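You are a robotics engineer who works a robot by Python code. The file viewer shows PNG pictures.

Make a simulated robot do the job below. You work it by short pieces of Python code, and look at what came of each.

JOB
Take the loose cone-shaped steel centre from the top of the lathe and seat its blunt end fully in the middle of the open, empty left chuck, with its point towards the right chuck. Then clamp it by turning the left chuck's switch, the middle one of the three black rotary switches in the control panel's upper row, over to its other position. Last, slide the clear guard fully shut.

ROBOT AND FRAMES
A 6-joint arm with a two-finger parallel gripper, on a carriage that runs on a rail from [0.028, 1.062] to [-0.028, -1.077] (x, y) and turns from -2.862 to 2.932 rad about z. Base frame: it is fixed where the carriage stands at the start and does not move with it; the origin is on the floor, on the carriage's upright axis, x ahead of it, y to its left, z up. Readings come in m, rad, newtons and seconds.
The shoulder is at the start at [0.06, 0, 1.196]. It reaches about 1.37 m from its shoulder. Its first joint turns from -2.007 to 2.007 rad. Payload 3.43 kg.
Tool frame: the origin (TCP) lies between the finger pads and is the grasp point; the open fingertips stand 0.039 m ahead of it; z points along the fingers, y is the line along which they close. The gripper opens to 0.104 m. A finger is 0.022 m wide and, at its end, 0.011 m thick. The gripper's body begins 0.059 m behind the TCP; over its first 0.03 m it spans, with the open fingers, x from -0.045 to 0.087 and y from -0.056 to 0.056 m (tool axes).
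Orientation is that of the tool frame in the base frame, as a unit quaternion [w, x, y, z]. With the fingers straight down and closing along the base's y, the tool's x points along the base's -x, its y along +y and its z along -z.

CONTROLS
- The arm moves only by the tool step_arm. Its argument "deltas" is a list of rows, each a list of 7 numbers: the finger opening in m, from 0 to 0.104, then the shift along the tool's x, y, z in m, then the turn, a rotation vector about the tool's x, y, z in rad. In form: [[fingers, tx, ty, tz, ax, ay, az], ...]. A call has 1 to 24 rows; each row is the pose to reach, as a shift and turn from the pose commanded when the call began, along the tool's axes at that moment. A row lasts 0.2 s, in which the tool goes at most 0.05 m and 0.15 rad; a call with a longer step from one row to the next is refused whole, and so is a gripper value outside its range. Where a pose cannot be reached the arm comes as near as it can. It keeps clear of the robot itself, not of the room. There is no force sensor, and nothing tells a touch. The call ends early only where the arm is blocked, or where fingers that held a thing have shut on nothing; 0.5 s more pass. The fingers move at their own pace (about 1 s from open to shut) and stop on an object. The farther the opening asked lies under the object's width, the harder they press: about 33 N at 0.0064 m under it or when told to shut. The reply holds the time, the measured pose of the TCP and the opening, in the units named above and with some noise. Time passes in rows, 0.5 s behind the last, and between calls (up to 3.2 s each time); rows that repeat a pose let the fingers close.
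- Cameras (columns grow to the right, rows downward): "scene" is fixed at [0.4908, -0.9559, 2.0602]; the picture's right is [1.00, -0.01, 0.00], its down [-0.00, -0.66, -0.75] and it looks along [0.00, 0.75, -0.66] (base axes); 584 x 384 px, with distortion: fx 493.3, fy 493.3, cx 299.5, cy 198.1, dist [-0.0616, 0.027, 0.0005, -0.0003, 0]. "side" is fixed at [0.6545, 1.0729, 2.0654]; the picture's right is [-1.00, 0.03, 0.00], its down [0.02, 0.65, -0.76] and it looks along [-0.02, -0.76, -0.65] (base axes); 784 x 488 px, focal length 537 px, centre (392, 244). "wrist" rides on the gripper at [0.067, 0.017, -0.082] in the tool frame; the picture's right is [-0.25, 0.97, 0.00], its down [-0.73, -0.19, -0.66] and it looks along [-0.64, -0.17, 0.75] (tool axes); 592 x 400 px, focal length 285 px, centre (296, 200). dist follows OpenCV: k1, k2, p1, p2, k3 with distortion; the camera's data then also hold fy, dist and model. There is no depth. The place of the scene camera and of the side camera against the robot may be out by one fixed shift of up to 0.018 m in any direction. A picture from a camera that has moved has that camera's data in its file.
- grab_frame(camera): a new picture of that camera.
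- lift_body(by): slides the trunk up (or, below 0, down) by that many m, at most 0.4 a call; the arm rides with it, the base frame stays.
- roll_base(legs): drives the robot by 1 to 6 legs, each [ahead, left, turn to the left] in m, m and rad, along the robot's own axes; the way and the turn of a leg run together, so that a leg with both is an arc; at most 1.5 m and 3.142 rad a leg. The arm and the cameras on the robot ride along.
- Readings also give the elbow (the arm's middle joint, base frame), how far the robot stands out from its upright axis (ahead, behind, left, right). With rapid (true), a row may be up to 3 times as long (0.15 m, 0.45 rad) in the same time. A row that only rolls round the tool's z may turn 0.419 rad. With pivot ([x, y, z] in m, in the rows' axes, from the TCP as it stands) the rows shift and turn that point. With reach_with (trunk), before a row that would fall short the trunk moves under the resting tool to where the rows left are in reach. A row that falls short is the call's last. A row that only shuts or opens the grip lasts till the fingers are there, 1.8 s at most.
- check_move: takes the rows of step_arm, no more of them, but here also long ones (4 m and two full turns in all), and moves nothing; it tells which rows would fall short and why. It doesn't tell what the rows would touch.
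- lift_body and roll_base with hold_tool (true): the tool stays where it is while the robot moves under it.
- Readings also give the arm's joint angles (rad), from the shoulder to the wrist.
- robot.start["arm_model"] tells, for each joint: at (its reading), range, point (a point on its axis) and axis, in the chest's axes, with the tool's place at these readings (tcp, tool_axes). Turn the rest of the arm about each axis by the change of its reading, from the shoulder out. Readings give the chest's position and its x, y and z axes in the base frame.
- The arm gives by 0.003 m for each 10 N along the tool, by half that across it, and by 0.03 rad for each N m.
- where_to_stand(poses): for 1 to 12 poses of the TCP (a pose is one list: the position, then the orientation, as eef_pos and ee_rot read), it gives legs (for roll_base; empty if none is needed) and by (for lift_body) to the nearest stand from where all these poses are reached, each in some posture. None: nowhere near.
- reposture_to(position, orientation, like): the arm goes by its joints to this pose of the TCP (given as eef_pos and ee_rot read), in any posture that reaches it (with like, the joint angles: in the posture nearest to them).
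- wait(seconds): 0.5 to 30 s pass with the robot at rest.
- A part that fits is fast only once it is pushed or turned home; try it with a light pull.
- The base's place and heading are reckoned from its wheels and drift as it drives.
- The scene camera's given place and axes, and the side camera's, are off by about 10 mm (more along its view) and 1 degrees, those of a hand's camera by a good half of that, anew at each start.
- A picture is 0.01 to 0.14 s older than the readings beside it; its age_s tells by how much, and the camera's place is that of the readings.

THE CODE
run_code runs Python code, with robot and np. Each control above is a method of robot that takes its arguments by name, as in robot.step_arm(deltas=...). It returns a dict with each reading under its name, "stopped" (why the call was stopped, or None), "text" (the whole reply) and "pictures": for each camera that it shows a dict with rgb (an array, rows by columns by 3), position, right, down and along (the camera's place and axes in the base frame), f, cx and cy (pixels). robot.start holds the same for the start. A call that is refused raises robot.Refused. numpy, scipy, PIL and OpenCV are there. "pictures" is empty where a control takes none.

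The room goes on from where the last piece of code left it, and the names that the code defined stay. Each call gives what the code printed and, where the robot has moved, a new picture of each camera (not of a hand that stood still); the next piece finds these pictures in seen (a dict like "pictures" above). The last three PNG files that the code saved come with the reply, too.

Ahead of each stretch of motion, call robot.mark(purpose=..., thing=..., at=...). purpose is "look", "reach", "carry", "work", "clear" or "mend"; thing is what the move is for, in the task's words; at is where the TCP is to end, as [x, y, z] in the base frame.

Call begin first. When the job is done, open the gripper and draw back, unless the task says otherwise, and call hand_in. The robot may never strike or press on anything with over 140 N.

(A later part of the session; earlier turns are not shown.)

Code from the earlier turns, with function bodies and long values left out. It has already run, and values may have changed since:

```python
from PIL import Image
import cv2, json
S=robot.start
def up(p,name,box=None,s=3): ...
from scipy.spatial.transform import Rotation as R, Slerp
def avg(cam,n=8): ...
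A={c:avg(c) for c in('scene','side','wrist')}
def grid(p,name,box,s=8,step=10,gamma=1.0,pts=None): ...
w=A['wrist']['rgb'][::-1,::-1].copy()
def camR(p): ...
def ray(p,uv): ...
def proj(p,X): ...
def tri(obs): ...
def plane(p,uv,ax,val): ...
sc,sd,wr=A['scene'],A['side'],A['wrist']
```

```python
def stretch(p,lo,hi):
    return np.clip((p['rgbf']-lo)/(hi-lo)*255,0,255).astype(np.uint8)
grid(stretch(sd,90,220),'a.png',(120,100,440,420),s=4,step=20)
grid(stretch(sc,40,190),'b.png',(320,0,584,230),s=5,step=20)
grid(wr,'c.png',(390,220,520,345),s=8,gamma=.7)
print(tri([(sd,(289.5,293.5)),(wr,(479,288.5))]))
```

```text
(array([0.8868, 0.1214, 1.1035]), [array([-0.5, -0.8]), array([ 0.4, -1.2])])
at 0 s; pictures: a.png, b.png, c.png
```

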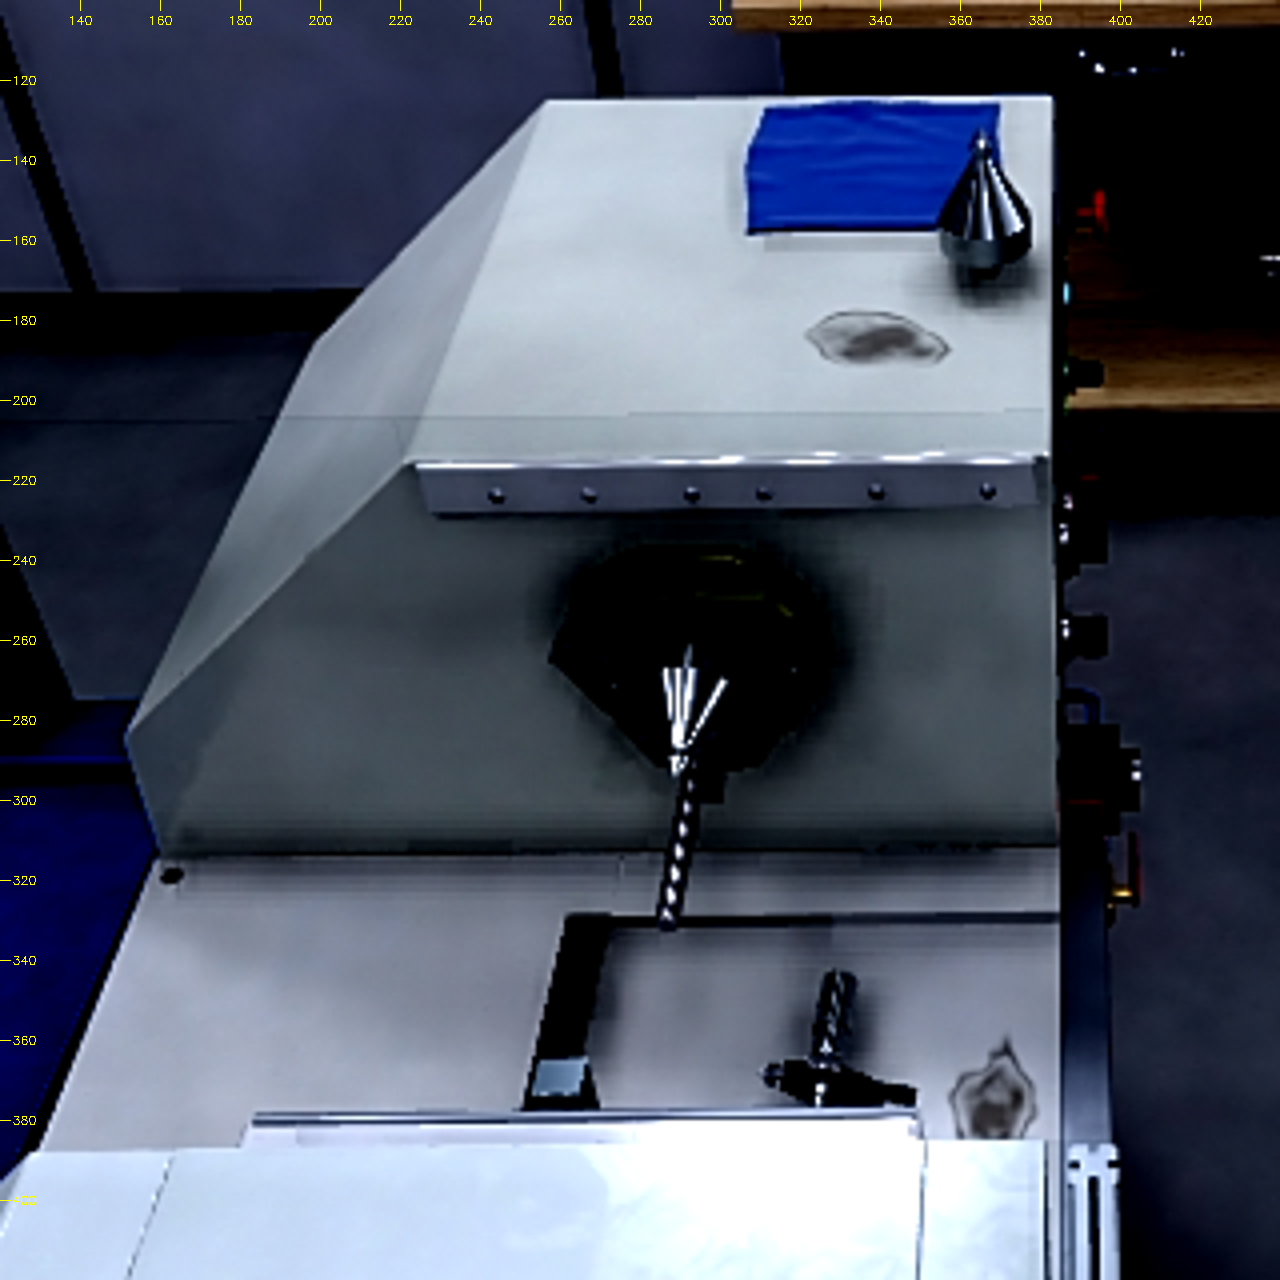

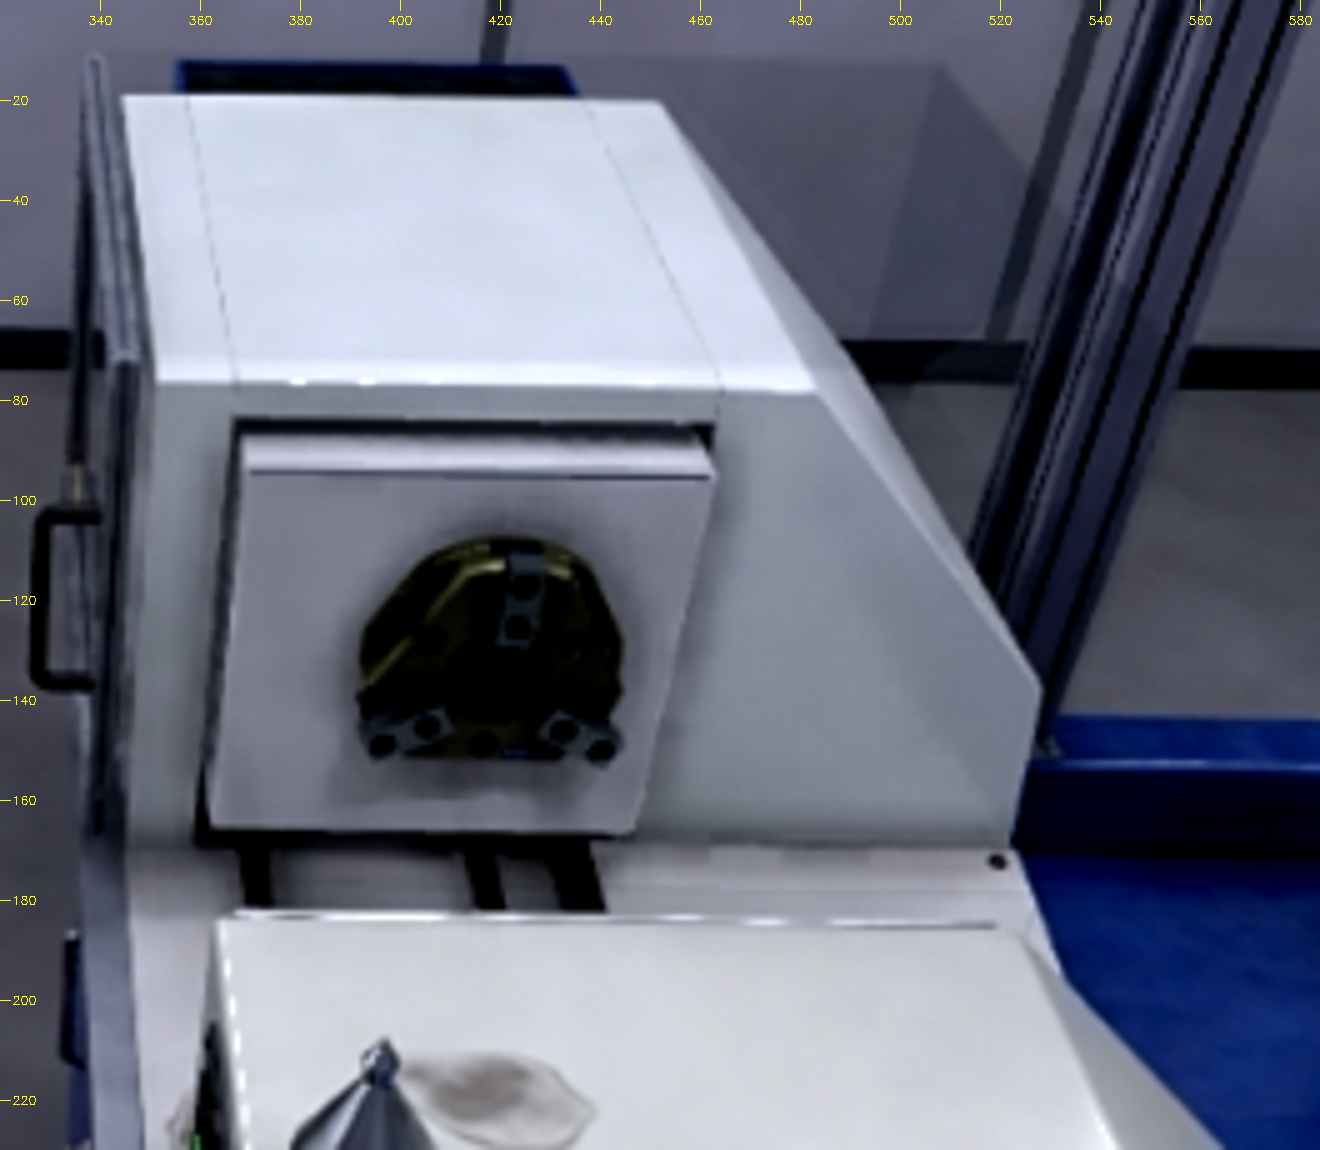

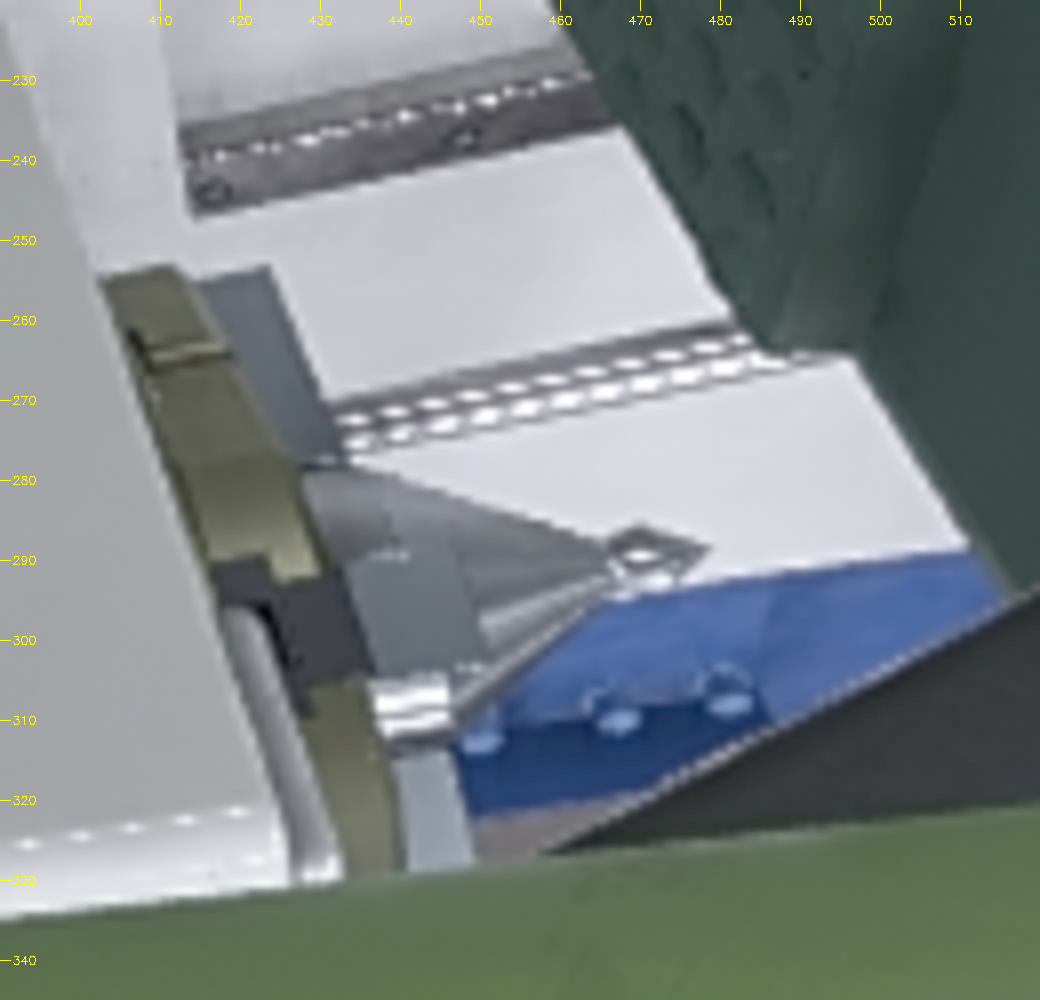

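```python
print('hole',plane(sc,(419.5,135.5),2,1.1035),plane(sc,(419.5,135.5),2,1.09),plane(sc,(419.5,135.5),2,1.11))
print('left housing top corners',tri([(sc,(351.2,76)),(sd,(383,385))]),tri([(sc,(483,78)),(sd,(127.5,388))]))
print('right housing top rear',tri([(sc,(524,186)),(sd,(221,215.5))]))
print('pane top',plane(sd,(380,202),1,0.012),plane(sd,(120,205),1,0.0))
print('carriage top',tri([(sc,(368.5,94)),(sd,(349,377))]),tri([(sc,(462,95.5)),(sd,(183,378))]))
print('guard post top',tri([(sc,(344.5,71.5)),(sd,(393.5,386))]))
yf=plane(sc,(419.5,135.5),2,1.1035)[1]
H=plane(sc,(419.5,135.5),2,1.1035)
for n,uv in dict(b1=(406.5,127.7),b2=(435,129),b3=(416.3,149),dl=(409,136),dr=(430,135),db=(418.5,144.3),hl=(416.8,135.5),hr=(422.2,135.5)).items(): print(n,plane(sc,uv,1,yf)-H)
for h in(0.018,0.022,0.026):
  print(h)
  for n,uv in dict(t1=(423.5,125.6),t2=(425,117),l1=(405.4,145.3),l2=(396.4,148.8),r1=(432.7,146),r2=(440.3,150.2),ti1=(418.7,130),ti2=(426.3,130.2),li1=(408.5,140.3),li2=(410.7,145.8),ri1=(431.3,141.3),ri2=(427.3,146.5)).items(): print(n,plane(sc,uv,1,yf-h)-H)
```

```text
hole [0.9129 0.4608 1.1035] [0.9189 0.4808 1.09  ] [0.91   0.4511 1.11  ]
left housing top corners (array([0.6624, 0.5311, 1.2923]), [array([-2.1,  0. ]), array([-4.1, -0.4])]) (array([1.0994, 0.52  , 1.2887]), [array([-2.6,  1.2]), array([-5.3, -1.9])])
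right housing top rear (array([ 1.0598, -0.0038,  1.2592]), [array([-3.8,  1.3]), array([-3.7, -1.8])])
pane top [0.6557 0.012  1.2988] [1.2868 0.     1.2933]
carriage top (array([0.721 , 0.4839, 1.2514]), [array([-1.2,  0.1]), array([-2.3, -0.3])]) (array([1.0263, 0.4744, 1.2496]), [array([-2.3,  0.8]), array([-4.2, -1.4])])
guard post top (array([0.6427, 0.5416, 1.3034]), [array([-1.4, -0. ]), array([-2.8, -0.2])])
b1 [-0.0497  0.      0.0319]
b2 [0.0493 0.     0.0268]
b3 [-0.0023  0.     -0.0572]
dl [-0.0362  0.     -0.0021]
dr [0.0363 0.     0.0021]
db [ 0.0023  0.     -0.037 ]
hl [-0.0094  0.      0.    ]
hr [0.0094 0.     0.    ]
0.018
t1 [ 0.0019 -0.018   0.0521]
t2 [ 0.0014 -0.018   0.0858]
l1 [-0.0481 -0.018  -0.0286]
l2 [-0.0776 -0.018  -0.0435]
r1 [ 0.0478 -0.018  -0.0316]
r2 [ 0.0779 -0.018  -0.0495]
ti1 [-0.0116 -0.018   0.0345]
ti2 [ 0.0145 -0.018   0.0337]
li1 [-0.0403 -0.018  -0.0077]
li2 [-0.0293 -0.018  -0.0308]
ri1 [ 0.0395 -0.018  -0.0118]
ri2 [ 0.0293 -0.018  -0.0337]
0.022
t1 [ 0.0007 -0.022   0.0547]
t2 [ 0.0002 -0.022   0.0883]
l1 [-0.0492 -0.022  -0.0258]
l2 [-0.0786 -0.022  -0.0406]
r1 [ 0.0465 -0.022  -0.0287]
r2 [ 0.0764 -0.022  -0.0466]
ti1 [-0.0128 -0.022   0.0371]
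ti2 [ 0.0132 -0.022   0.0363]
li1 [-0.0414 -0.022  -0.0049]
li2 [-0.0304 -0.022  -0.0279]
ri1 [ 0.0382 -0.022  -0.009 ]
ri2 [ 0.028  -0.022  -0.0309]
0.026
t1 [-0.0005 -0.026   0.0573]
t2 [-0.001  -0.026   0.0908]
l1 [-0.0503 -0.026  -0.023 ]
l2 [-0.0796 -0.026  -0.0378]
r1 [ 0.0451 -0.026  -0.0259]
r2 [ 0.075  -0.026  -0.0437]
ti1 [-0.0139 -0.026   0.0397]
ti2 [ 0.012 -0.026  0.039]
li1 [-0.0425 -0.026  -0.0022]
li2 [-0.0316 -0.026  -0.0251]
ri1 [ 0.0368 -0.026  -0.0063]
ri2 [ 0.0267 -0.026  -0.028 ]
at 0 s; pictures: none, as the robot has not moved
```

```python
from scipy.optimize import least_squares
np.set_printoptions(suppress=True,precision=4,linewidth=160)
def Rq(q): return R.from_quat([q[1],q[2],q[3],q[0]]).as_matrix()
def qR(M):
    q=R.from_matrix(M).as_quat(); return [float(q[3]),float(q[0]),float(q[1]),float(q[2])]
AM=S['arm_model']
def fk(q,chest=(0,0,1.1957),allp=False):
    T=np.eye(4); pts=[]
    for i in range(7):
        a=np.array(AM['axis'][i]); p=np.array(AM['point'][i])
        pts.append(T[:3,:3]@p+T[:3,3]+chest)
        if np.linalg.norm(a)<.5: continue
        Ri=R.from_rotvec(a/np.linalg.norm(a)*(q[i]-AM['at'][i])).as_matrix()
        Ti=np.eye(4);Ti[:3,:3]=Ri;Ti[:3,3]=p-Ri@p; T=T@Ti
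    pos=T[:3,:3]@np.array(AM['tcp'])+T[:3,3]+chest
    Rm=T[:3,:3]@R.from_matrix(np.array(AM['tool_axes']).T).as_matrix()
    return (pos,Rm,np.array(pts)) if allp else (pos,Rm)
idx=[0,1,3,4,5,6]; rng=np.array(AM['range'])
def ik(pos,Rm,q0,chest=(0,0,1.1957)):
    def f(x):
        q=np.zeros(7);q[idx]=x;p,r=fk(q,chest)
        return np.r_[p-pos,0.3*R.from_matrix(r@Rm.T).as_rotvec()]
    x0=np.clip(np.array(q0)[idx],rng[idx,0]+1e-4,rng[idx,1]-1e-4)
    s=least_squares(f,x0,bounds=(rng[idx,0],rng[idx,1])); q=np.zeros(7);q[idx]=s.x
    return q,np.linalg.norm(s.fun)
p0=np.array(S['eef_pos']);R0=Rq(S['ee_rot'])
print(fk(S['joint angles']),R0)
camT=R0.T@(wr['position']-p0); camRT=R0.T@camR(wr); print(camT,camRT.T)
T2B=lambda v:p0+R0@np.array(v)
print(proj(sc,[T2B((0,-.063,.039)),T2B((0,.052,.039))]),proj(sd,[T2B((0,.063,.039)),T2B((-.011,-.052,.039))]))
pts=proj(wr,[T2B((sx*.011,sy*.052,z)) for sx in(-1,1) for sy in (-1,1) for z in np.arange(.039,-.04,-.003)])
grid(wr,'a.png',(100,140,230,330),s=6,gamma=.6,pts=pts)
grid(wr,'b.png',(395,85,545,280),s=6,gamma=.6,pts=pts)
```

```text
(array([ 0.3917, -0.0446,  1.3147]), array([[-0.9923,  0.124 , -0.0046],
       [ 0.124 ,  0.9923, -0.0005],
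       [ 0.0045, -0.0011, -1.    ]])) [[-0.9925  0.1218 -0.0041]
 [ 0.1218  0.9926 -0.0018]
 [ 0.0039 -0.0022 -1.    ]]
[ 0.0652  0.0141 -0.083 ] [[-0.2539  0.9672 -0.0017]
 [-0.7296 -0.1927 -0.6562]
 [-0.635  -0.1654  0.7546]]
[[251.9051 210.8066]
 [260.525  180.1254]] [[484.8121 210.273 ]
 [479.0283 183.7704]]
at 0 s; pictures: a.png, b.png
```

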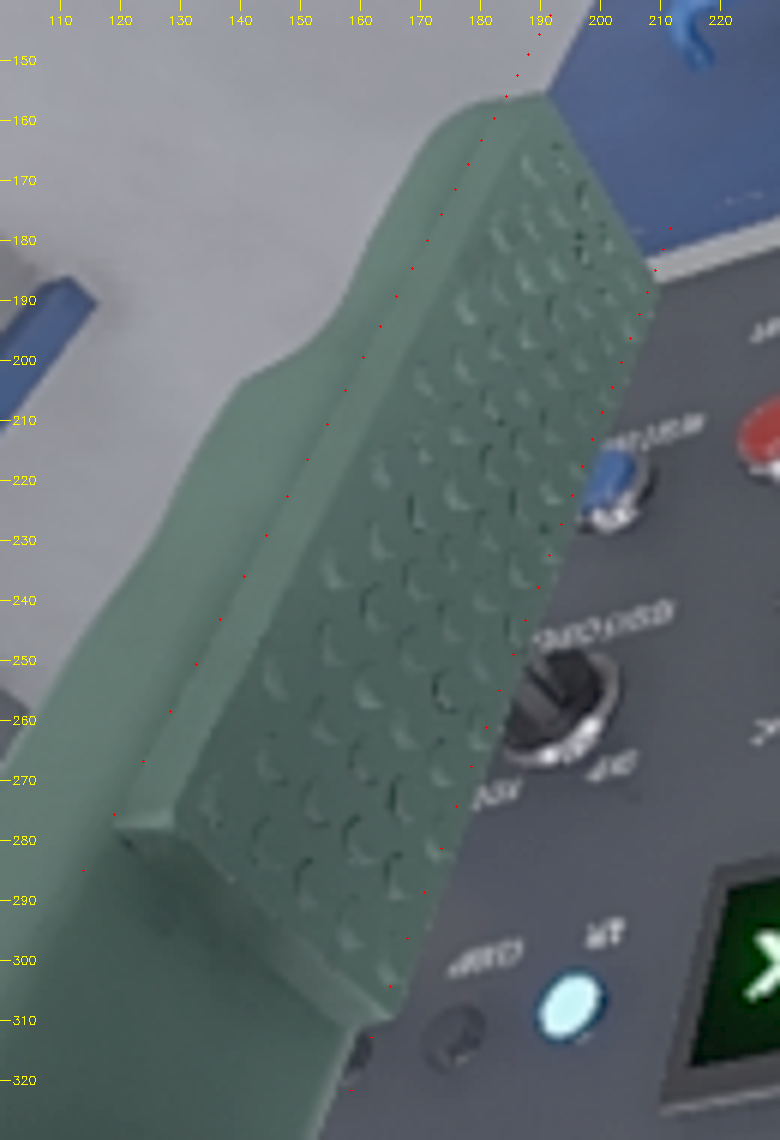

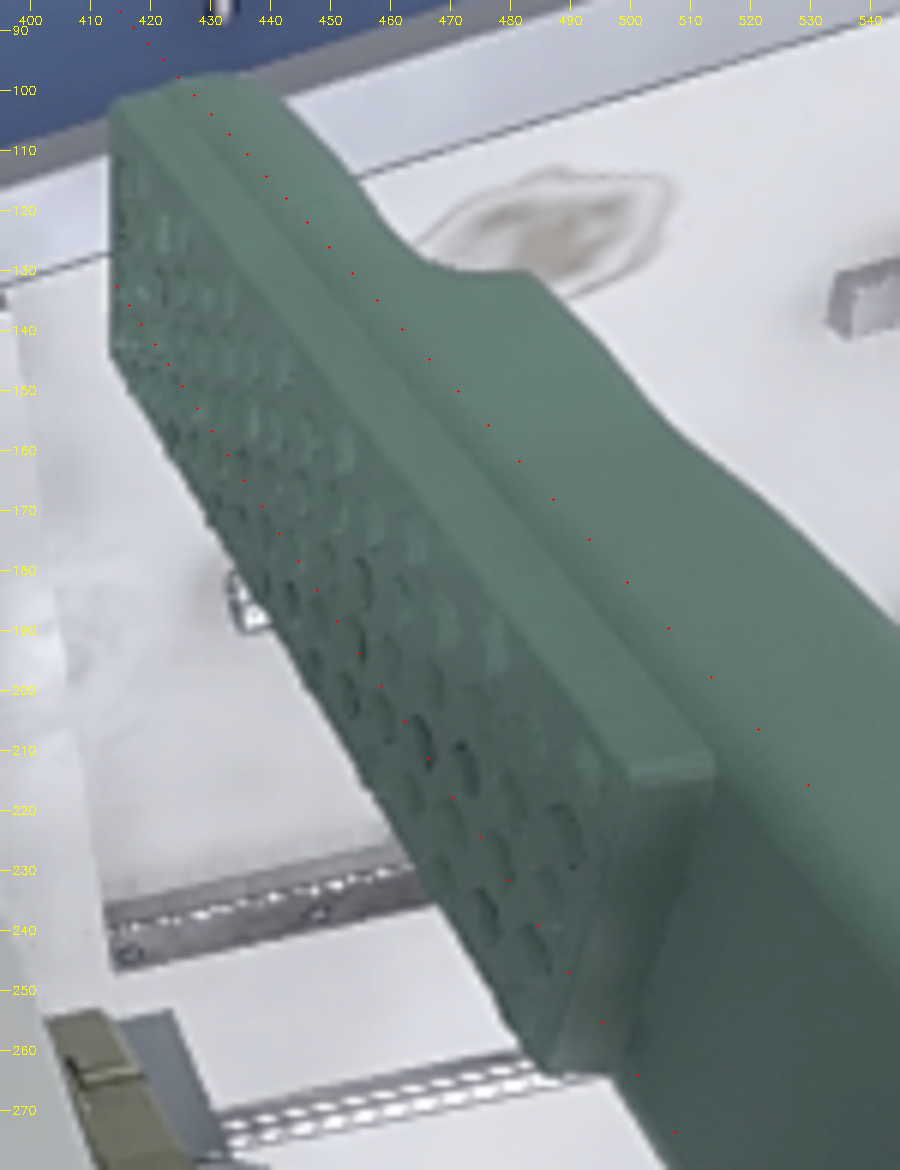

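```python
rs=[robot.grab_frame(camera='wrist') for i in range(6)]
print(rs[0].keys()); print(rs[0]['text'])
for r in rs: print(r.get('eef_pos'),r.get('ee_rot'),r.get('width'),r['pictures']['wrist']['position'],r['pictures']['wrist']['along'])
padobs=np.array([(191,156),(210,187.5),(128.5,276.5),(166,309.5),(413.3,102.5),(413.3,144.5),(499.5,213),(486.5,263.5)])
def mkcam(p,pos,Rm):
    q={k:v for k,v in p.items()}; q['position']=np.array(pos);q['right'],q['down'],q['along']=Rm.T; return q
def padpts(w,zt,zr,h=.052): return np.array([(sx*w,sy*h,z) for sy in(-1,1) for z in(zt,zr) for sx in(1,-1)])
def f(x):
    c=mkcam(wr,np.array([.067,.017,-.082])+x[:3],R.from_rotvec(x[3:6]).as_matrix()@camRT)
    return np.r_[(proj(c,padpts(*x[6:10]))-padobs).ravel()/.5,x[:3]/.004,x[3:6]/.008,(x[7]-.0385)/.001,(x[9]-.052)/.0005]
s=least_squares(f,[0]*6+[.01,.039,-.02,.052]);print(s.x,s.fun)
print(np.sqrt(np.diag(np.linalg.inv(s.jac.T@s.jac))))
```

```text
dict_keys(['stopped', 'text', 'taken', 'pictures'])
taken
None None None [ 0.3285 -0.0206  1.3968] [ 0.607  -0.2428 -0.7567]
None None None [ 0.3285 -0.0206  1.3968] [ 0.607  -0.2428 -0.7567]
None None None [ 0.3285 -0.0206  1.3968] [ 0.607  -0.2428 -0.7567]
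None None None [ 0.3285 -0.0206  1.3968] [ 0.607  -0.2428 -0.7567]
None None None [ 0.3285 -0.0206  1.3968] [ 0.607  -0.2428 -0.7567]
None None None [ 0.3285 -0.0206  1.3968] [ 0.607  -0.2428 -0.7567]
[ 0.0022 -0.0007  0.002   0.0022  0.0022  0.0015  0.0103  0.0384 -0.0297  0.052 ] [ 0.2362 -0.0527  0.2788  1.478   0.3388 -0.4075 -0.6313 -0.1833 -0.051  -0.2551 -0.5197 -0.8026  1.1979  0.4914 -1.1743 -0.1766  0.5564 -0.1764  0.5004
  0.2777  0.2749  0.1895 -0.1251  0.0567]
[0.0007 0.0004 0.0015 0.002  0.0027 0.0025 0.0001 0.001  0.0011 0.0005]
at 0 s; pictures: none, as the robot has not moved
```

```python
NOMT=np.array([.067,.017,-.082])
MT=NOMT+s.x[:3]; MR=R.from_rotvec(s.x[3:6]).as_matrix()@camRT
camRT=R.from_matrix(camRT).as_matrix(); MR=R.from_matrix(MR).as_matrix()
def toolfromcam(p):
    Rt=R.from_matrix(camR(p)).as_matrix()@camRT.T; return p['position']-Rt@NOMT,Rt
def wcal(p):
    t,Rt=toolfromcam(p); return mkcam(p,t+Rt@MT,Rt@MR)
def adj(p,x): return mkcam(p,p['position']+x[:3],R.from_rotvec(x[3:6]).as_matrix()@camR(p))
t0,Rt0=toolfromcam(wr)
known=[('sc',(256.5,206.6),t0+Rt0@[0,-.061,.038]),('sc',(265.3,175.7),t0+Rt0@[0,.052,.0385]),('sd',(481.3,209.8),t0+Rt0@[0,.061,.038]),('sd',(475.2,184),t0+Rt0@[-.011,-.052,.0385])]
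shared={'tip':dict(sc=(397,207.5),sd=(365.4,132)),'col':dict(sc=(392,238.5),sd=(366.4,160.8)),
'cfar':dict(sc=(380.5,356.5),sd=(383.5,123.5)),'cnear':dict(sc=(363.5,184),sd=(384,215)),
'cl1':dict(sc=(388.3,265.5),sd=(370,157.5)),'cl2':dict(sc=(403.3,344),sd=(370,126)),'cl3':dict(sc=(477,264.5),sd=(307,157.5)),
'lamp':dict(sc=(365,294),sd=(386.5,173.3),w0=(195,307.5)),'estop':dict(sc=(355,346),sd=(395.3,153.5)),
'ht':dict(sc=(328.5,103),sd=(421,430.5)),'hb':dict(sc=(328,136),sd=(419,468.5)),
'sw1':dict(sc=(346.7,262.5),sd=(396,235.5),w0=(592-287.5,400-182.5)),
'sw4':dict(sc=(343.7,284.5),sd=(396.2,259),w0=(592-289,400-220)),
'lh1':dict(sc=(351.2,76),sd=(383,385)),'lh2':dict(sc=(483,78),sd=(127.5,388)),'rh':dict(sc=(524,186),sd=(221,215.5)),
'ca1':dict(sc=(368.5,94),sd=(349,377)),'ca2':dict(sc=(462,95.5),sd=(183,378)),'gp':dict(sc=(344.5,71.5),sd=(393.5,386)),
'rtip':dict(sd=(289.5,293.5),w0=(479,288.5))}
W={'w0':wcal(wr)}
def BA():
    def cams(x): return dict(sc=adj(sc,x[:6]),sd=adj(sd,x[6:12]),**W)
    names=list(shared)
    c0=cams(np.zeros(12)); X0=np.array([tri([(c0[k],uv) for k,uv in shared[n].items()])[0] for n in names])
    def f(x):
        c=cams(x); X=x[12:].reshape(-1,3); r=[x[0:3]/.012,x[3:6]/.012,x[6:9]/.012,x[9:12]/.012]
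        for k,uv,P in known: r.append((proj(c[k],P)[0]-uv)/.4)
        for n,P in zip(names,X):
            for k,uv in shared[n].items(): r.append((proj(c[k],P)[0]-uv)/.7)
        D=dict(zip(names,X))
        r.append((D['ht']-D['hb'])[:2]/.002); r.append((D['tip']-D['col'])[:2]/.001)
        r.append(np.array([D['lh1'][2]-D['lh2'][2],D['ca1'][2]-D['ca2'][2],D['cfar'][2]-D['cnear'][2],D['rh'][2]-D['cnear'][2],D['cl1'][2]-D['cl2'][2],D['cl1'][2]-D['cl3'][2]])/.001)
        return np.concatenate(r)
    s=least_squares(f,np.r_[np.zeros(12),X0.ravel()],loss='soft_l1'); c=cams(s.x)
    print(s.x[:12],s.cost)
    for n,P in zip(names,s.x[12:].reshape(-1,3)): print(n,P,[(proj(c[k],P)[0]-uv).round(1) for k,uv in shared[n].items()])
    return c
C=BA(); scc,sdc=C['sc'],C['sd']
```

```text
[-0.0024  0.0012 -0.0178  0.0014  0.0073  0.0033  0.0011 -0.0002 -0.006  -0.007  -0.0006 -0.0087] 11.355737910944946
tip [ 0.6821 -0.2176  1.3702] [array([-0. ,  0.1]), array([-0.1, -0.1])]
col [ 0.6822 -0.2177  1.281 ] [array([-0.1, -0.1]), array([-0.1,  0.1])]
cfar [ 0.6279 -0.4846  1.2551] [array([0.1, 0.1]), array([0.3, 0.2])]
cnear [ 0.6416 -0.0021  1.255 ] [array([-1.2, -0.1]), array([-1.2, -0.2])]
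cl1 [ 0.6702 -0.2744  1.2593] [array([ 0.4, -0.3]), array([ 0.7, -0.5])]
cl2 [ 0.6714 -0.4623  1.2594] [array([0., 0.]), array([0.1, 0.1])]
cl3 [ 0.8549 -0.2761  1.2598] [array([-0.4,  0.3]), array([-0.7,  0.3])]
lamp [ 0.6242 -0.2949  1.1895] [array([-0. ,  0.1]), array([0.2, 0.2]), array([0. , 0.2])]
estop [ 0.5928 -0.4186  1.1847] [array([ 0.1, -0. ]), array([0.2, 0. ])]
ht [0.5848 0.5417 1.1695] [array([-0. , -0.1]), array([0. , 0.1])]
hb [0.5848 0.5421 1.0318] [array([-0.7,  0. ]), array([-0.3, -0.1])]
sw1 [ 0.6032 -0.1196  1.093 ] [array([0.1, 0. ]), array([-0. , -0.2]), array([ 0. , -0.1])]
sw4 [ 0.6009 -0.1194  1.0037] [array([0.3, 0.2]), array([ 0.4, -0.3]), array([ 0.2, -0.1])]
lh1 [0.6528 0.5203 1.2815] [array([-0.7,  0.3]), array([-0.3,  0.1])]
lh2 [1.0889 0.5105 1.2813] [array([ 0.2, -0.4]), array([ 0.1, -0. ])]
rh [ 1.0463 -0.0148  1.255 ] [array([-0.7,  0.2]), array([-0.7, -0.2])]
ca1 [0.7133 0.4728 1.242 ] [array([1.1, 0. ]), array([0.4, 0.1])]
ca2 [1.0165 0.4641 1.2419] [array([ 0.5, -0.2]), array([0.2, 0.1])]
gp [0.6344 0.5312 1.2932] [array([0.4, 0. ]), array([0.2, 0. ])]
rtip [0.8783 0.1165 1.1051] [array([0.1, 0.1]), array([-0. ,  0.1])]
at 0 s; pictures: none, as the robot has not moved
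```

```python
cmd=[t0.copy(),Rt0.copy()]; grip=0.104
phi=np.radians(24)
def toolpose(B,u,w,a0=.012,off=.005):
    u=np.array(u,float);w=np.array(w,float)
    z=u*np.cos(phi)-w*np.sin(phi); x=-u*np.sin(phi)-w*np.cos(phi); y=np.cross(z,x)
    return np.array(B)-u*a0-w*off-.0105*x-.0385*z, np.array([x,y,z]).T
def bez(P,s):
    P=[np.array(p,float) for p in P]
    while len(P)>1: P=[(1-s)*a+s*b for a,b in zip(P[:-1],P[1:])]
    return P[0]
def sm(s,a=0,b=1):
    s=np.clip((s-a)/(b-a),0,1); return s*s*(3-2*s)
def rint(Ra,Rb,s): return Ra@R.from_rotvec(s*R.from_matrix(Ra.T@Rb).as_rotvec()).as_matrix()
def timed(fn,v=.045,w=.135,ramp=2.0,nmin=2):
    ss=np.linspace(0,1,301); P=[fn(s) for s in ss]
    c=np.r_[0,np.cumsum([max(np.linalg.norm(b[0]-a[0])/v,R.from_matrix(a[1].T@b[1]).magnitude()/w,1e-9) for a,b in zip(P[:-1],P[1:])])]
    n=max(nmin,int(np.ceil(c[-1]+ramp))); t=np.linspace(0,n,2001); vel=np.minimum(1,np.minimum(t,n-t)/ramp); d=np.cumsum(vel); d=(d-d[0])/(d[-1]-d[0])*c[-1]
    return [fn(float(np.interp(np.interp(i,t,d),c,ss))) for i in range(1,n+1)]
def rows_of(poses,g=None):
    if g is None: g=grip
    gs=g if hasattr(g,'__len__') else [g]*len(poses)
    return [[float(gi)]+[float(v) for v in np.r_[cmd[1].T@(p-cmd[0]),R.from_matrix(cmd[1].T@Rm).as_rotvec()]] for (p,Rm),gi in zip(poses,gs)]
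LOG=[]
def go(poses,g=None,**kw):
    global grip,last
    rows=rows_of(poses,g); r=robot.step_arm(deltas=rows,**kw); last=r
    grip=rows[-1][0]; cmd[0],cmd[1]=poses[-1][0].copy(),poses[-1][1].copy()
    print(r['text']); print('cmd',cmd[0],np.array(qR(cmd[1])),'stopped',r['stopped']); LOG.append((cmd[0].copy(),cmd[1].copy(),r))
    return r
def sim(poses,q,chest=(0,0,1.1957),show=True):
    for p,Rm in poses:
        q,e=ik(p,Rm,q,chest); pts=fk(q,chest,True)[2]
        if show: print(p.round(3),q[idx].round(2),round(e,4),'wrist',pts[5].round(3),'elbow',pts[3].round(2))
    return q
yawL=-0.0262; EX=np.array([np.cos(yawL),np.sin(yawL),0]);EY=np.array([-np.sin(yawL),np.cos(yawL),0]);EZ=np.array([0,0,1.])
B0=np.array([.6822,-.2177,1.281])
pg,Rg=toolpose(B0,-EZ,EX); print(pg,Rg)
ppre=pg+EZ*.085
pa,Ra=cmd[0].copy(),cmd[1].copy()
path1=timed(lambda s:(bez([pa,pa+[.08,-.07,.12],ppre+[-.06,.01,.06],ppre],s),rint(Ra,Rg,s)))
q=sim(path1,S['joint angles'])
print(robot.check_move(deltas=rows_of(path1))['text'])
Hh=plane(scc,(419.5,135.5),2,1.105);print('hole',Hh,(Hh-np.array([.8783,.1165,1.1051]))@EX)
pi_,Ri=toolpose(Hh-EY*.065,EY,EZ)
path2=timed(lambda s:(bez([pg,pg+[0,0,.2],pg+[.05,.15,.16],pi_+[-.03,-.08,.36],pi_+[0,-.02,.2],pi_],s),rint(Rg,Ri,sm(s,.05,.85))))
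q=sim(path2,q)
```

```text
[ 0.7024 -0.2182  1.3239] [[-0.9132  0.0262 -0.4066]
 [ 0.0239  0.9997  0.0107]
 [ 0.4067 -0.     -0.9135]]
[ 0.398 -0.051  1.323] [ 0.15 -0.01  2.53 -0.01  0.63 -0.02] 0.0 wrist [ 0.401 -0.05   1.537] elbow [ 0.1  -0.01  1.89]
[ 0.417 -0.066  1.346] [ 0.18 -0.    2.46 -0.01  0.73 -0.06] 0.0 wrist [ 0.426 -0.066  1.56 ] elbow [ 0.1  -0.01  1.89]
[ 0.445 -0.087  1.373] [ 0.21  0.02  2.35 -0.02  0.85 -0.1 ] 0.0 wrist [ 0.463 -0.087  1.587] elbow [ 0.12 -0.01  1.88]
[ 0.477 -0.108  1.395] [ 0.24  0.05  2.25 -0.03  0.95 -0.13] 0.0 wrist [ 0.503 -0.109  1.608] elbow [ 0.14 -0.02  1.88]
[ 0.511 -0.129  1.414] [ 0.26  0.1   2.15 -0.04  1.05 -0.15] 0.0 wrist [ 0.546 -0.131  1.625] elbow [ 0.17 -0.03  1.88]
[ 0.548 -0.15   1.427] [ 0.28  0.16  2.04 -0.05  1.14 -0.18] 0.0 wrist [ 0.591 -0.152  1.637] elbow [ 0.21 -0.04  1.87]
[ 0.586 -0.171  1.436] [ 0.29  0.22  1.94 -0.06  1.23 -0.2 ] 0.0 wrist [ 0.639 -0.173  1.644] elbow [ 0.25 -0.06  1.86]
[ 0.626 -0.191  1.438] [ 0.3   0.29  1.83 -0.08  1.31 -0.21] 0.0 wrist [ 0.688 -0.193  1.643] elbow [ 0.29 -0.07  1.84]
[ 0.666 -0.208  1.431] [ 0.3   0.37  1.73 -0.09  1.39 -0.22] 0.0 wrist [ 0.74  -0.21   1.632] elbow [ 0.34 -0.09  1.82]
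[ 0.694 -0.217  1.416] [ 0.3   0.43  1.67 -0.1   1.44 -0.23] 0.0 wrist [ 0.778 -0.219  1.614] elbow [ 0.37 -0.1   1.8 ]
[ 0.702 -0.218  1.409] [ 0.29  0.45  1.65 -0.11  1.45 -0.23] 0.0 wrist [ 0.79  -0.22   1.605] elbow [ 0.39 -0.1   1.8 ]
every row is in reach
hole [0.8901 0.4345 1.105 ] 0.003465303393537129
[ 0.703 -0.218  1.335] [ 0.29  0.5   1.74 -0.11  1.31 -0.22] 0.0 wrist [ 0.79  -0.22   1.531] elbow [ 0.42 -0.11  1.78]
[ 0.704 -0.214  1.369] [ 0.29  0.48  1.7  -0.11  1.37 -0.22] 0.0 wrist [ 0.791 -0.217  1.565] elbow [ 0.4  -0.1   1.79]
[ 0.709 -0.199  1.411] [ 0.27  0.44  1.65 -0.08  1.43 -0.24] 0.0 wrist [ 0.792 -0.203  1.608] elbow [ 0.39 -0.09  1.8 ]
[ 0.719 -0.169  1.441] [ 0.24  0.41  1.63 -0.02  1.44 -0.32] 0.0 wrist [ 0.788 -0.182  1.644] elbow [ 0.37 -0.08  1.81]
[ 0.729 -0.138  1.457] [ 0.22  0.39  1.62  0.05  1.41 -0.41] 0.0 wrist [ 0.784 -0.161  1.663] elbow [ 0.36 -0.07  1.82]
[ 0.739 -0.108  1.464] [ 0.2   0.38  1.62  0.13  1.36 -0.5 ] 0.0 wrist [ 0.78  -0.143  1.672] elbow [ 0.35 -0.06  1.82]
[ 0.75  -0.078  1.468] [ 0.17  0.37  1.63  0.21  1.32 -0.6 ] 0.0 wrist [ 0.777 -0.126  1.675] elbow [ 0.35 -0.05  1.82]
[ 0.76  -0.048  1.468] [ 0.15  0.36  1.65  0.3   1.27 -0.71] 0.0 wrist [ 0.774 -0.11   1.673] elbow [ 0.34 -0.04  1.83]
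[ 0.77  -0.018  1.467] [ 0.13  0.36  1.66  0.39  1.22 -0.83] 0.0 wrist [ 0.774 -0.095  1.667] elbow [ 0.34 -0.04  1.83]
[0.78  0.012 1.463] [ 0.11  0.36  1.68  0.48  1.17 -0.96] 0.0 wrist [ 0.775 -0.081  1.657] elbow [ 0.35 -0.03  1.82]
[0.79  0.041 1.458] [ 0.09  0.37  1.7   0.59  1.13 -1.1 ] 0.0 wrist [ 0.778 -0.066  1.643] elbow [ 0.35 -0.03  1.82]
[0.801 0.071 1.45 ] [ 0.07  0.39  1.71  0.7   1.1  -1.25] 0.0 wrist [ 0.783 -0.051  1.626] elbow [ 0.36 -0.02  1.82]
[0.811 0.101 1.44 ] [ 0.05  0.41  1.73  0.81  1.09 -1.4 ] 0.0 wrist [ 0.789 -0.035  1.604] elbow [ 0.38 -0.02  1.81]
[0.821 0.132 1.428] [ 0.03  0.44  1.74  0.92  1.08 -1.57] 0.0 wrist [ 0.799 -0.018  1.58 ] elbow [ 0.39 -0.01  1.8 ]
[0.832 0.163 1.413] [ 0.    0.47  1.74  1.04  1.08 -1.74] 0.0 wrist [ 0.81  -0.     1.551] elbow [ 0.41 -0.    1.79]
[0.843 0.194 1.393] [-0.03  0.51  1.75  1.14  1.1  -1.91] 0.0 wrist [0.824 0.02  1.516] elbow [0.44 0.01 1.77]
[0.855 0.227 1.366] [-0.05  0.57  1.74  1.24  1.13 -2.08] 0.0 wrist [0.84  0.043 1.475] elbow [0.47 0.02 1.75]
[0.865 0.257 1.334] [-0.08  0.63  1.74  1.32  1.15 -2.23] 0.0 wrist [0.856 0.065 1.431] elbow [0.5  0.04 1.73]
[0.874 0.281 1.297] [-0.11  0.69  1.73  1.37  1.17 -2.34] 0.0 wrist [0.868 0.086 1.386] elbow [0.53 0.05 1.7 ]
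[0.88  0.299 1.257] [-0.13  0.74  1.73  1.41  1.15 -2.4 ] 0.0 wrist [0.875 0.103 1.344] elbow [0.55 0.06 1.67]
[0.884 0.312 1.214] [-0.14  0.79  1.73  1.45  1.14 -2.46] 0.0 wrist [0.879 0.117 1.301] elbow [0.58 0.07 1.65]
[0.887 0.321 1.17 ] [-0.15  0.84  1.73  1.48  1.13 -2.52] 0.0 wrist [0.881 0.125 1.257] elbow [0.6  0.08 1.62]
[0.887 0.325 1.136] [-0.16  0.88  1.74  1.5   1.12 -2.56] 0.0 wrist [0.882 0.13  1.224] elbow [0.62 0.09 1.6 ]
[0.887 0.327 1.125] [-0.16  0.89  1.74  1.51  1.12 -2.58] 0.0 wrist [0.882 0.131 1.213] elbow [0.62 0.09 1.59]
at 0 s; pictures: scene, wrist, side
```

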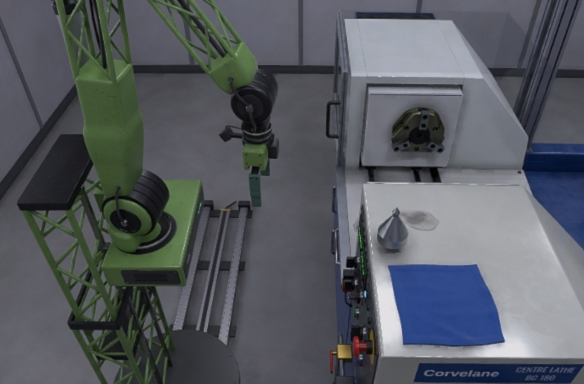

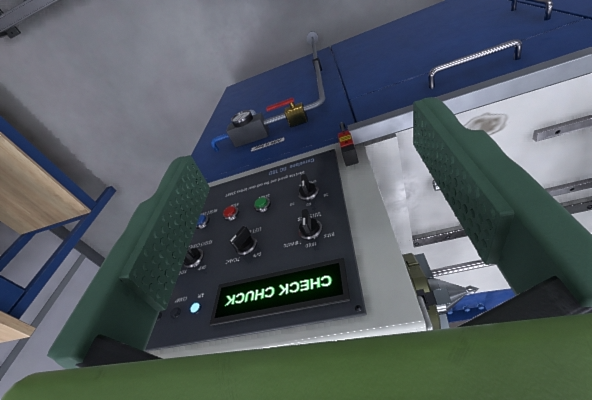

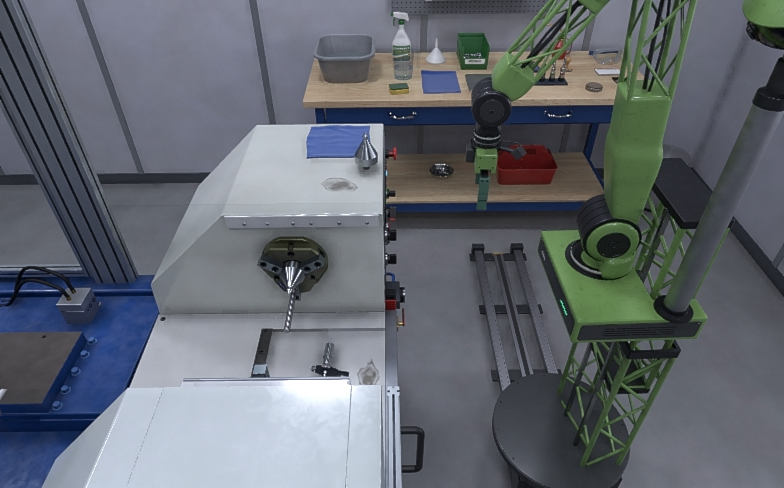

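```python
robot.mark(purpose='reach',thing='cone-shaped steel centre',at=[float(v) for v in pg])
r=go(path1)
A1={c:avg(c) for c in('scene','side','wrist')}
print(toolfromcam(A1['wrist']),fk(r['joint angles'],r['chest position']))
w1=wcal(A1['wrist'])
def circ(c,ax,r,n=48):
    ax=np.array(ax,float)/np.linalg.norm(ax); a=np.cross(ax,[1,0,0] if abs(ax[0])<.9 else [0,1,0]);a/=np.linalg.norm(a);b=np.cross(ax,a)
    t=np.linspace(0,2*np.pi,n,endpoint=False); return np.array(c)+r*(np.outer(np.cos(t),a)+np.outer(np.sin(t),b))
mod=np.r_[circ(B0,EZ,.032),circ(B0+EZ*.018,EZ,.032),[B0+EZ*.089]]
grid(w1,'a.png',(0,0,592,400),s=3,step=50,pts=proj(w1,mod),gamma=.8)
```

```text
t: 2.7
eef_pos: [0.7007, -0.2167, 1.4098]
ee_rot: [-0.209, 0.012, 0.978, 0.005]
width: 0.1041
joint angles: [0.295, 0.447, 0.0, 1.655, -0.105, 1.449, -0.234]
elbow: [0.3841, -0.1009, 1.7959]
joints allow a turn about the tool's z of: [3.142, -2.618]
trunk travel left (down, up): [-0.811, 0.179]
robot x, y, heading: [-0.0022, -0.0018, 0.002]
stands out: [0.852, 0.264, 1.296, 1.311]
chest position: [0.0005, -0.0002, 1.1957]
chest axes: [[1.0, 0.0, 0.0001], [0.0, 1.0, -0.0001], [-0.0001, 0.0001, 1.0]]
cmd [ 0.7024 -0.2182  1.4089] [-0.2079  0.0128  0.9781  0.0027] stopped None
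(array([ 0.6991, -0.2178,  1.4098]), array([[-0.913 ,  0.0267, -0.4072],
       [ 0.0233,  0.9996,  0.0132],
       [ 0.4074,  0.0025, -0.9133]])) (array([ 0.7003, -0.2179,  1.409 ]), array([[-0.9123,  0.0276, -0.4085],
       [ 0.0233,  0.9996,  0.0154],
       [ 0.4088,  0.0045, -0.9126]]))
at 3 s; pictures: scene, wrist, side, a.png
```

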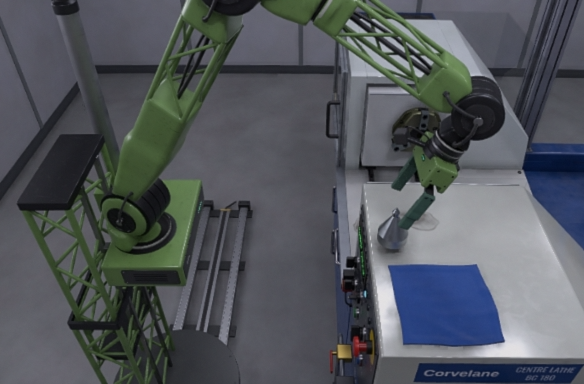

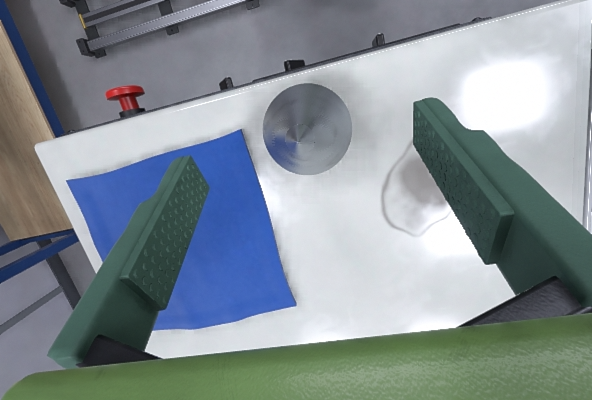

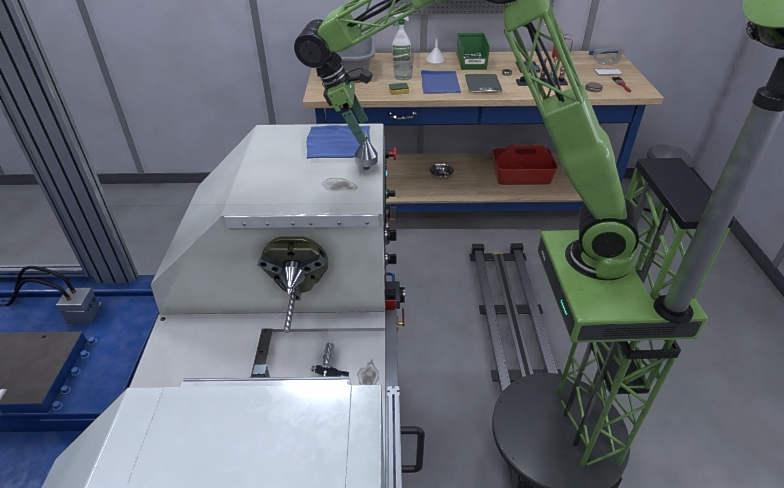

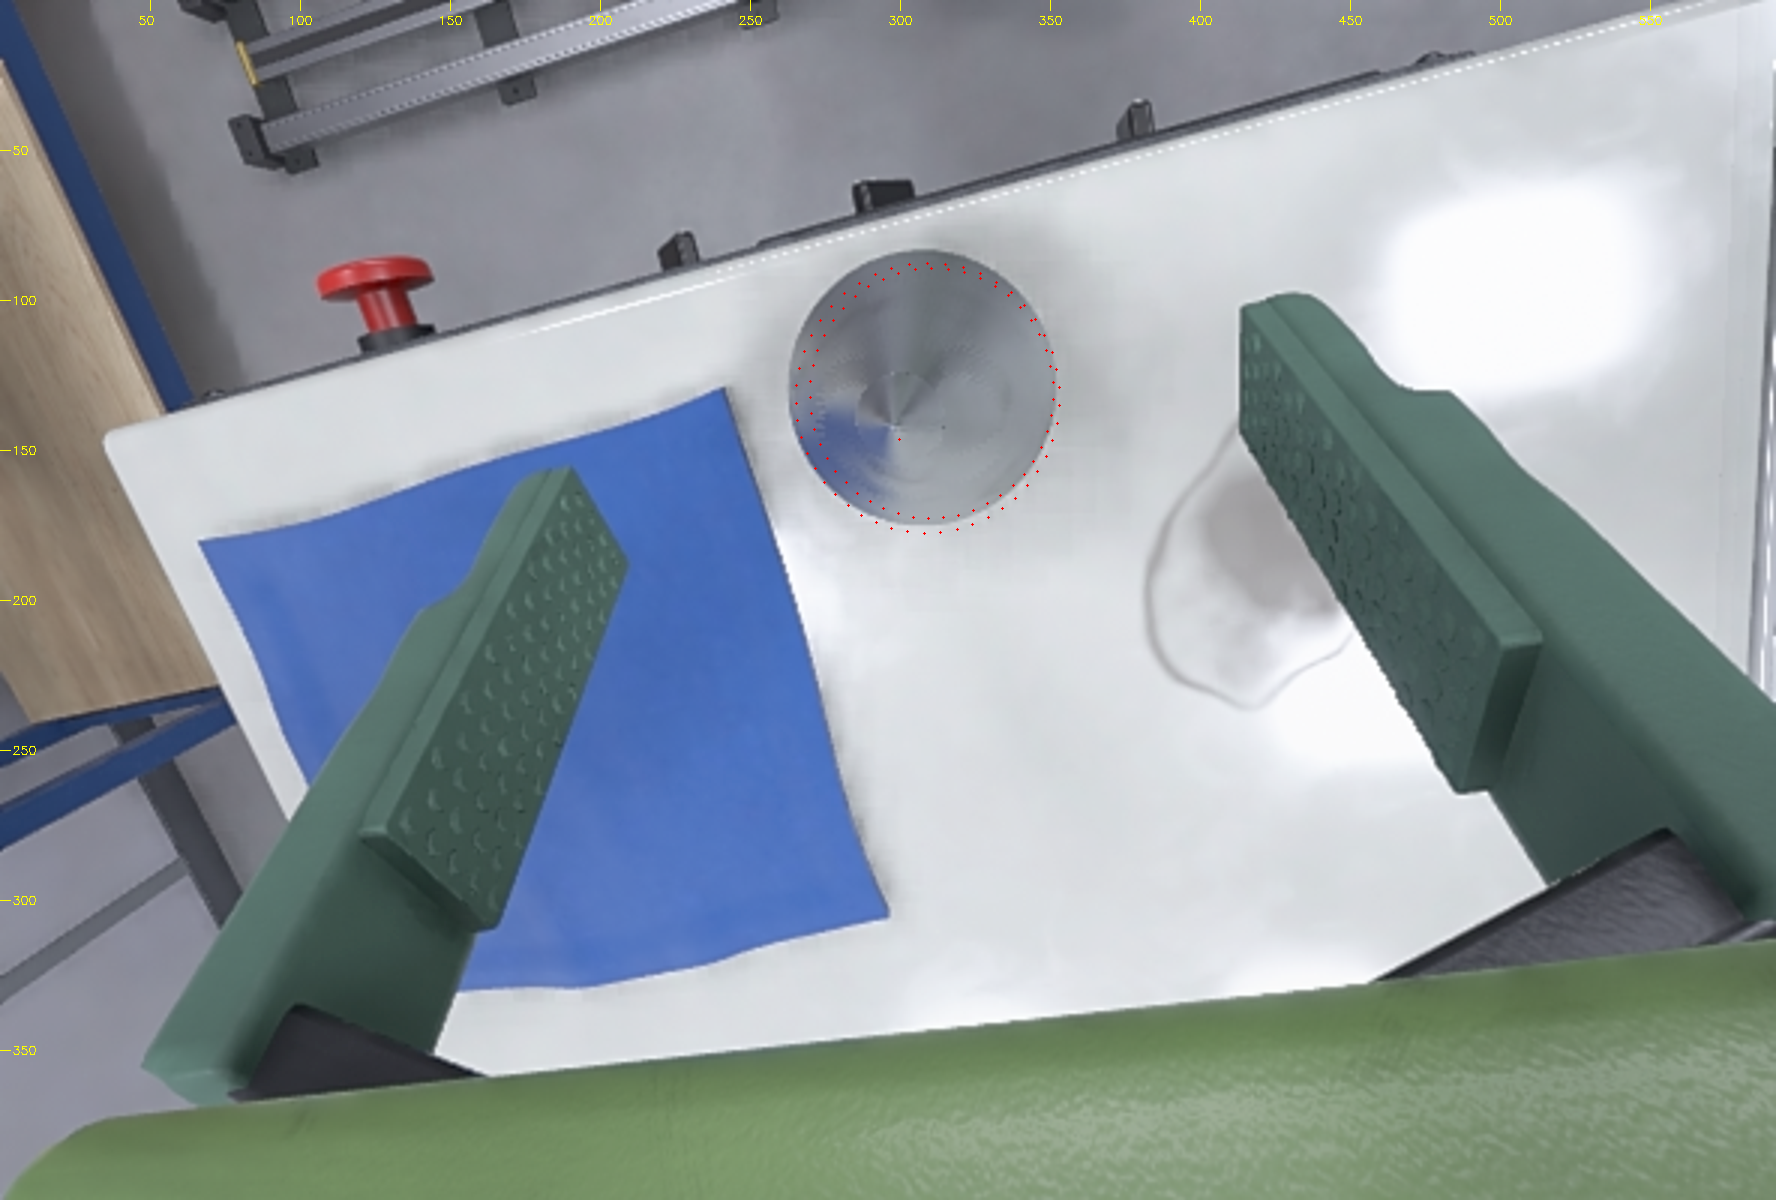

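```python
def toolbest(r):
    pf,Rf=fk(r['joint angles'],r['chest position']); L=[(pf,Rf),(pf,Rf),(np.array(r['eef_pos']),Rq(r['ee_rot']))]
    return np.mean([l[0] for l in L],0),R.from_matrix([l[1] for l in L]).mean().as_matrix()
t1,Rt1=toolbest(r); r1=r; print(t1,toolbest(S)[0])
print([ (c,toolfromcam(p)[0]) for c,p in [('seen',seen['wrist']),('A1',A1['wrist'])]], r['pictures'].keys())
def fing(t,Rt,h=.052):
    return np.array([t+Rt@[sx*.0108,sy*yy,.0385] for sx in(-1,1) for sy in(-1,1) for yy in(h,h+.010)])
mod=np.r_[circ(B0,EZ,.032),circ(B0+EZ*.018,EZ,.032),[B0+EZ*.089],fing(t1,Rt1)]
grid(A1['scene'],'a.png',(365,160,450,262),s=11,pts=proj(scc,mod),gamma=.8)
grid(A1['side'],'b.png',(330,105,395,180),s=14,pts=proj(sdc,mod),gamma=.8)
grid(w1,'c.png',(210,20,400,190),s=6,gamma=.8)
```

```text
[ 0.7005 -0.2175  1.4092] [ 0.3919 -0.0442  1.3143]
[('seen', array([ 0.6991, -0.2178,  1.4098])), ('A1', array([ 0.6991, -0.2178,  1.4098]))] dict_keys([])
at 3 s; pictures: a.png, b.png, c.png
```

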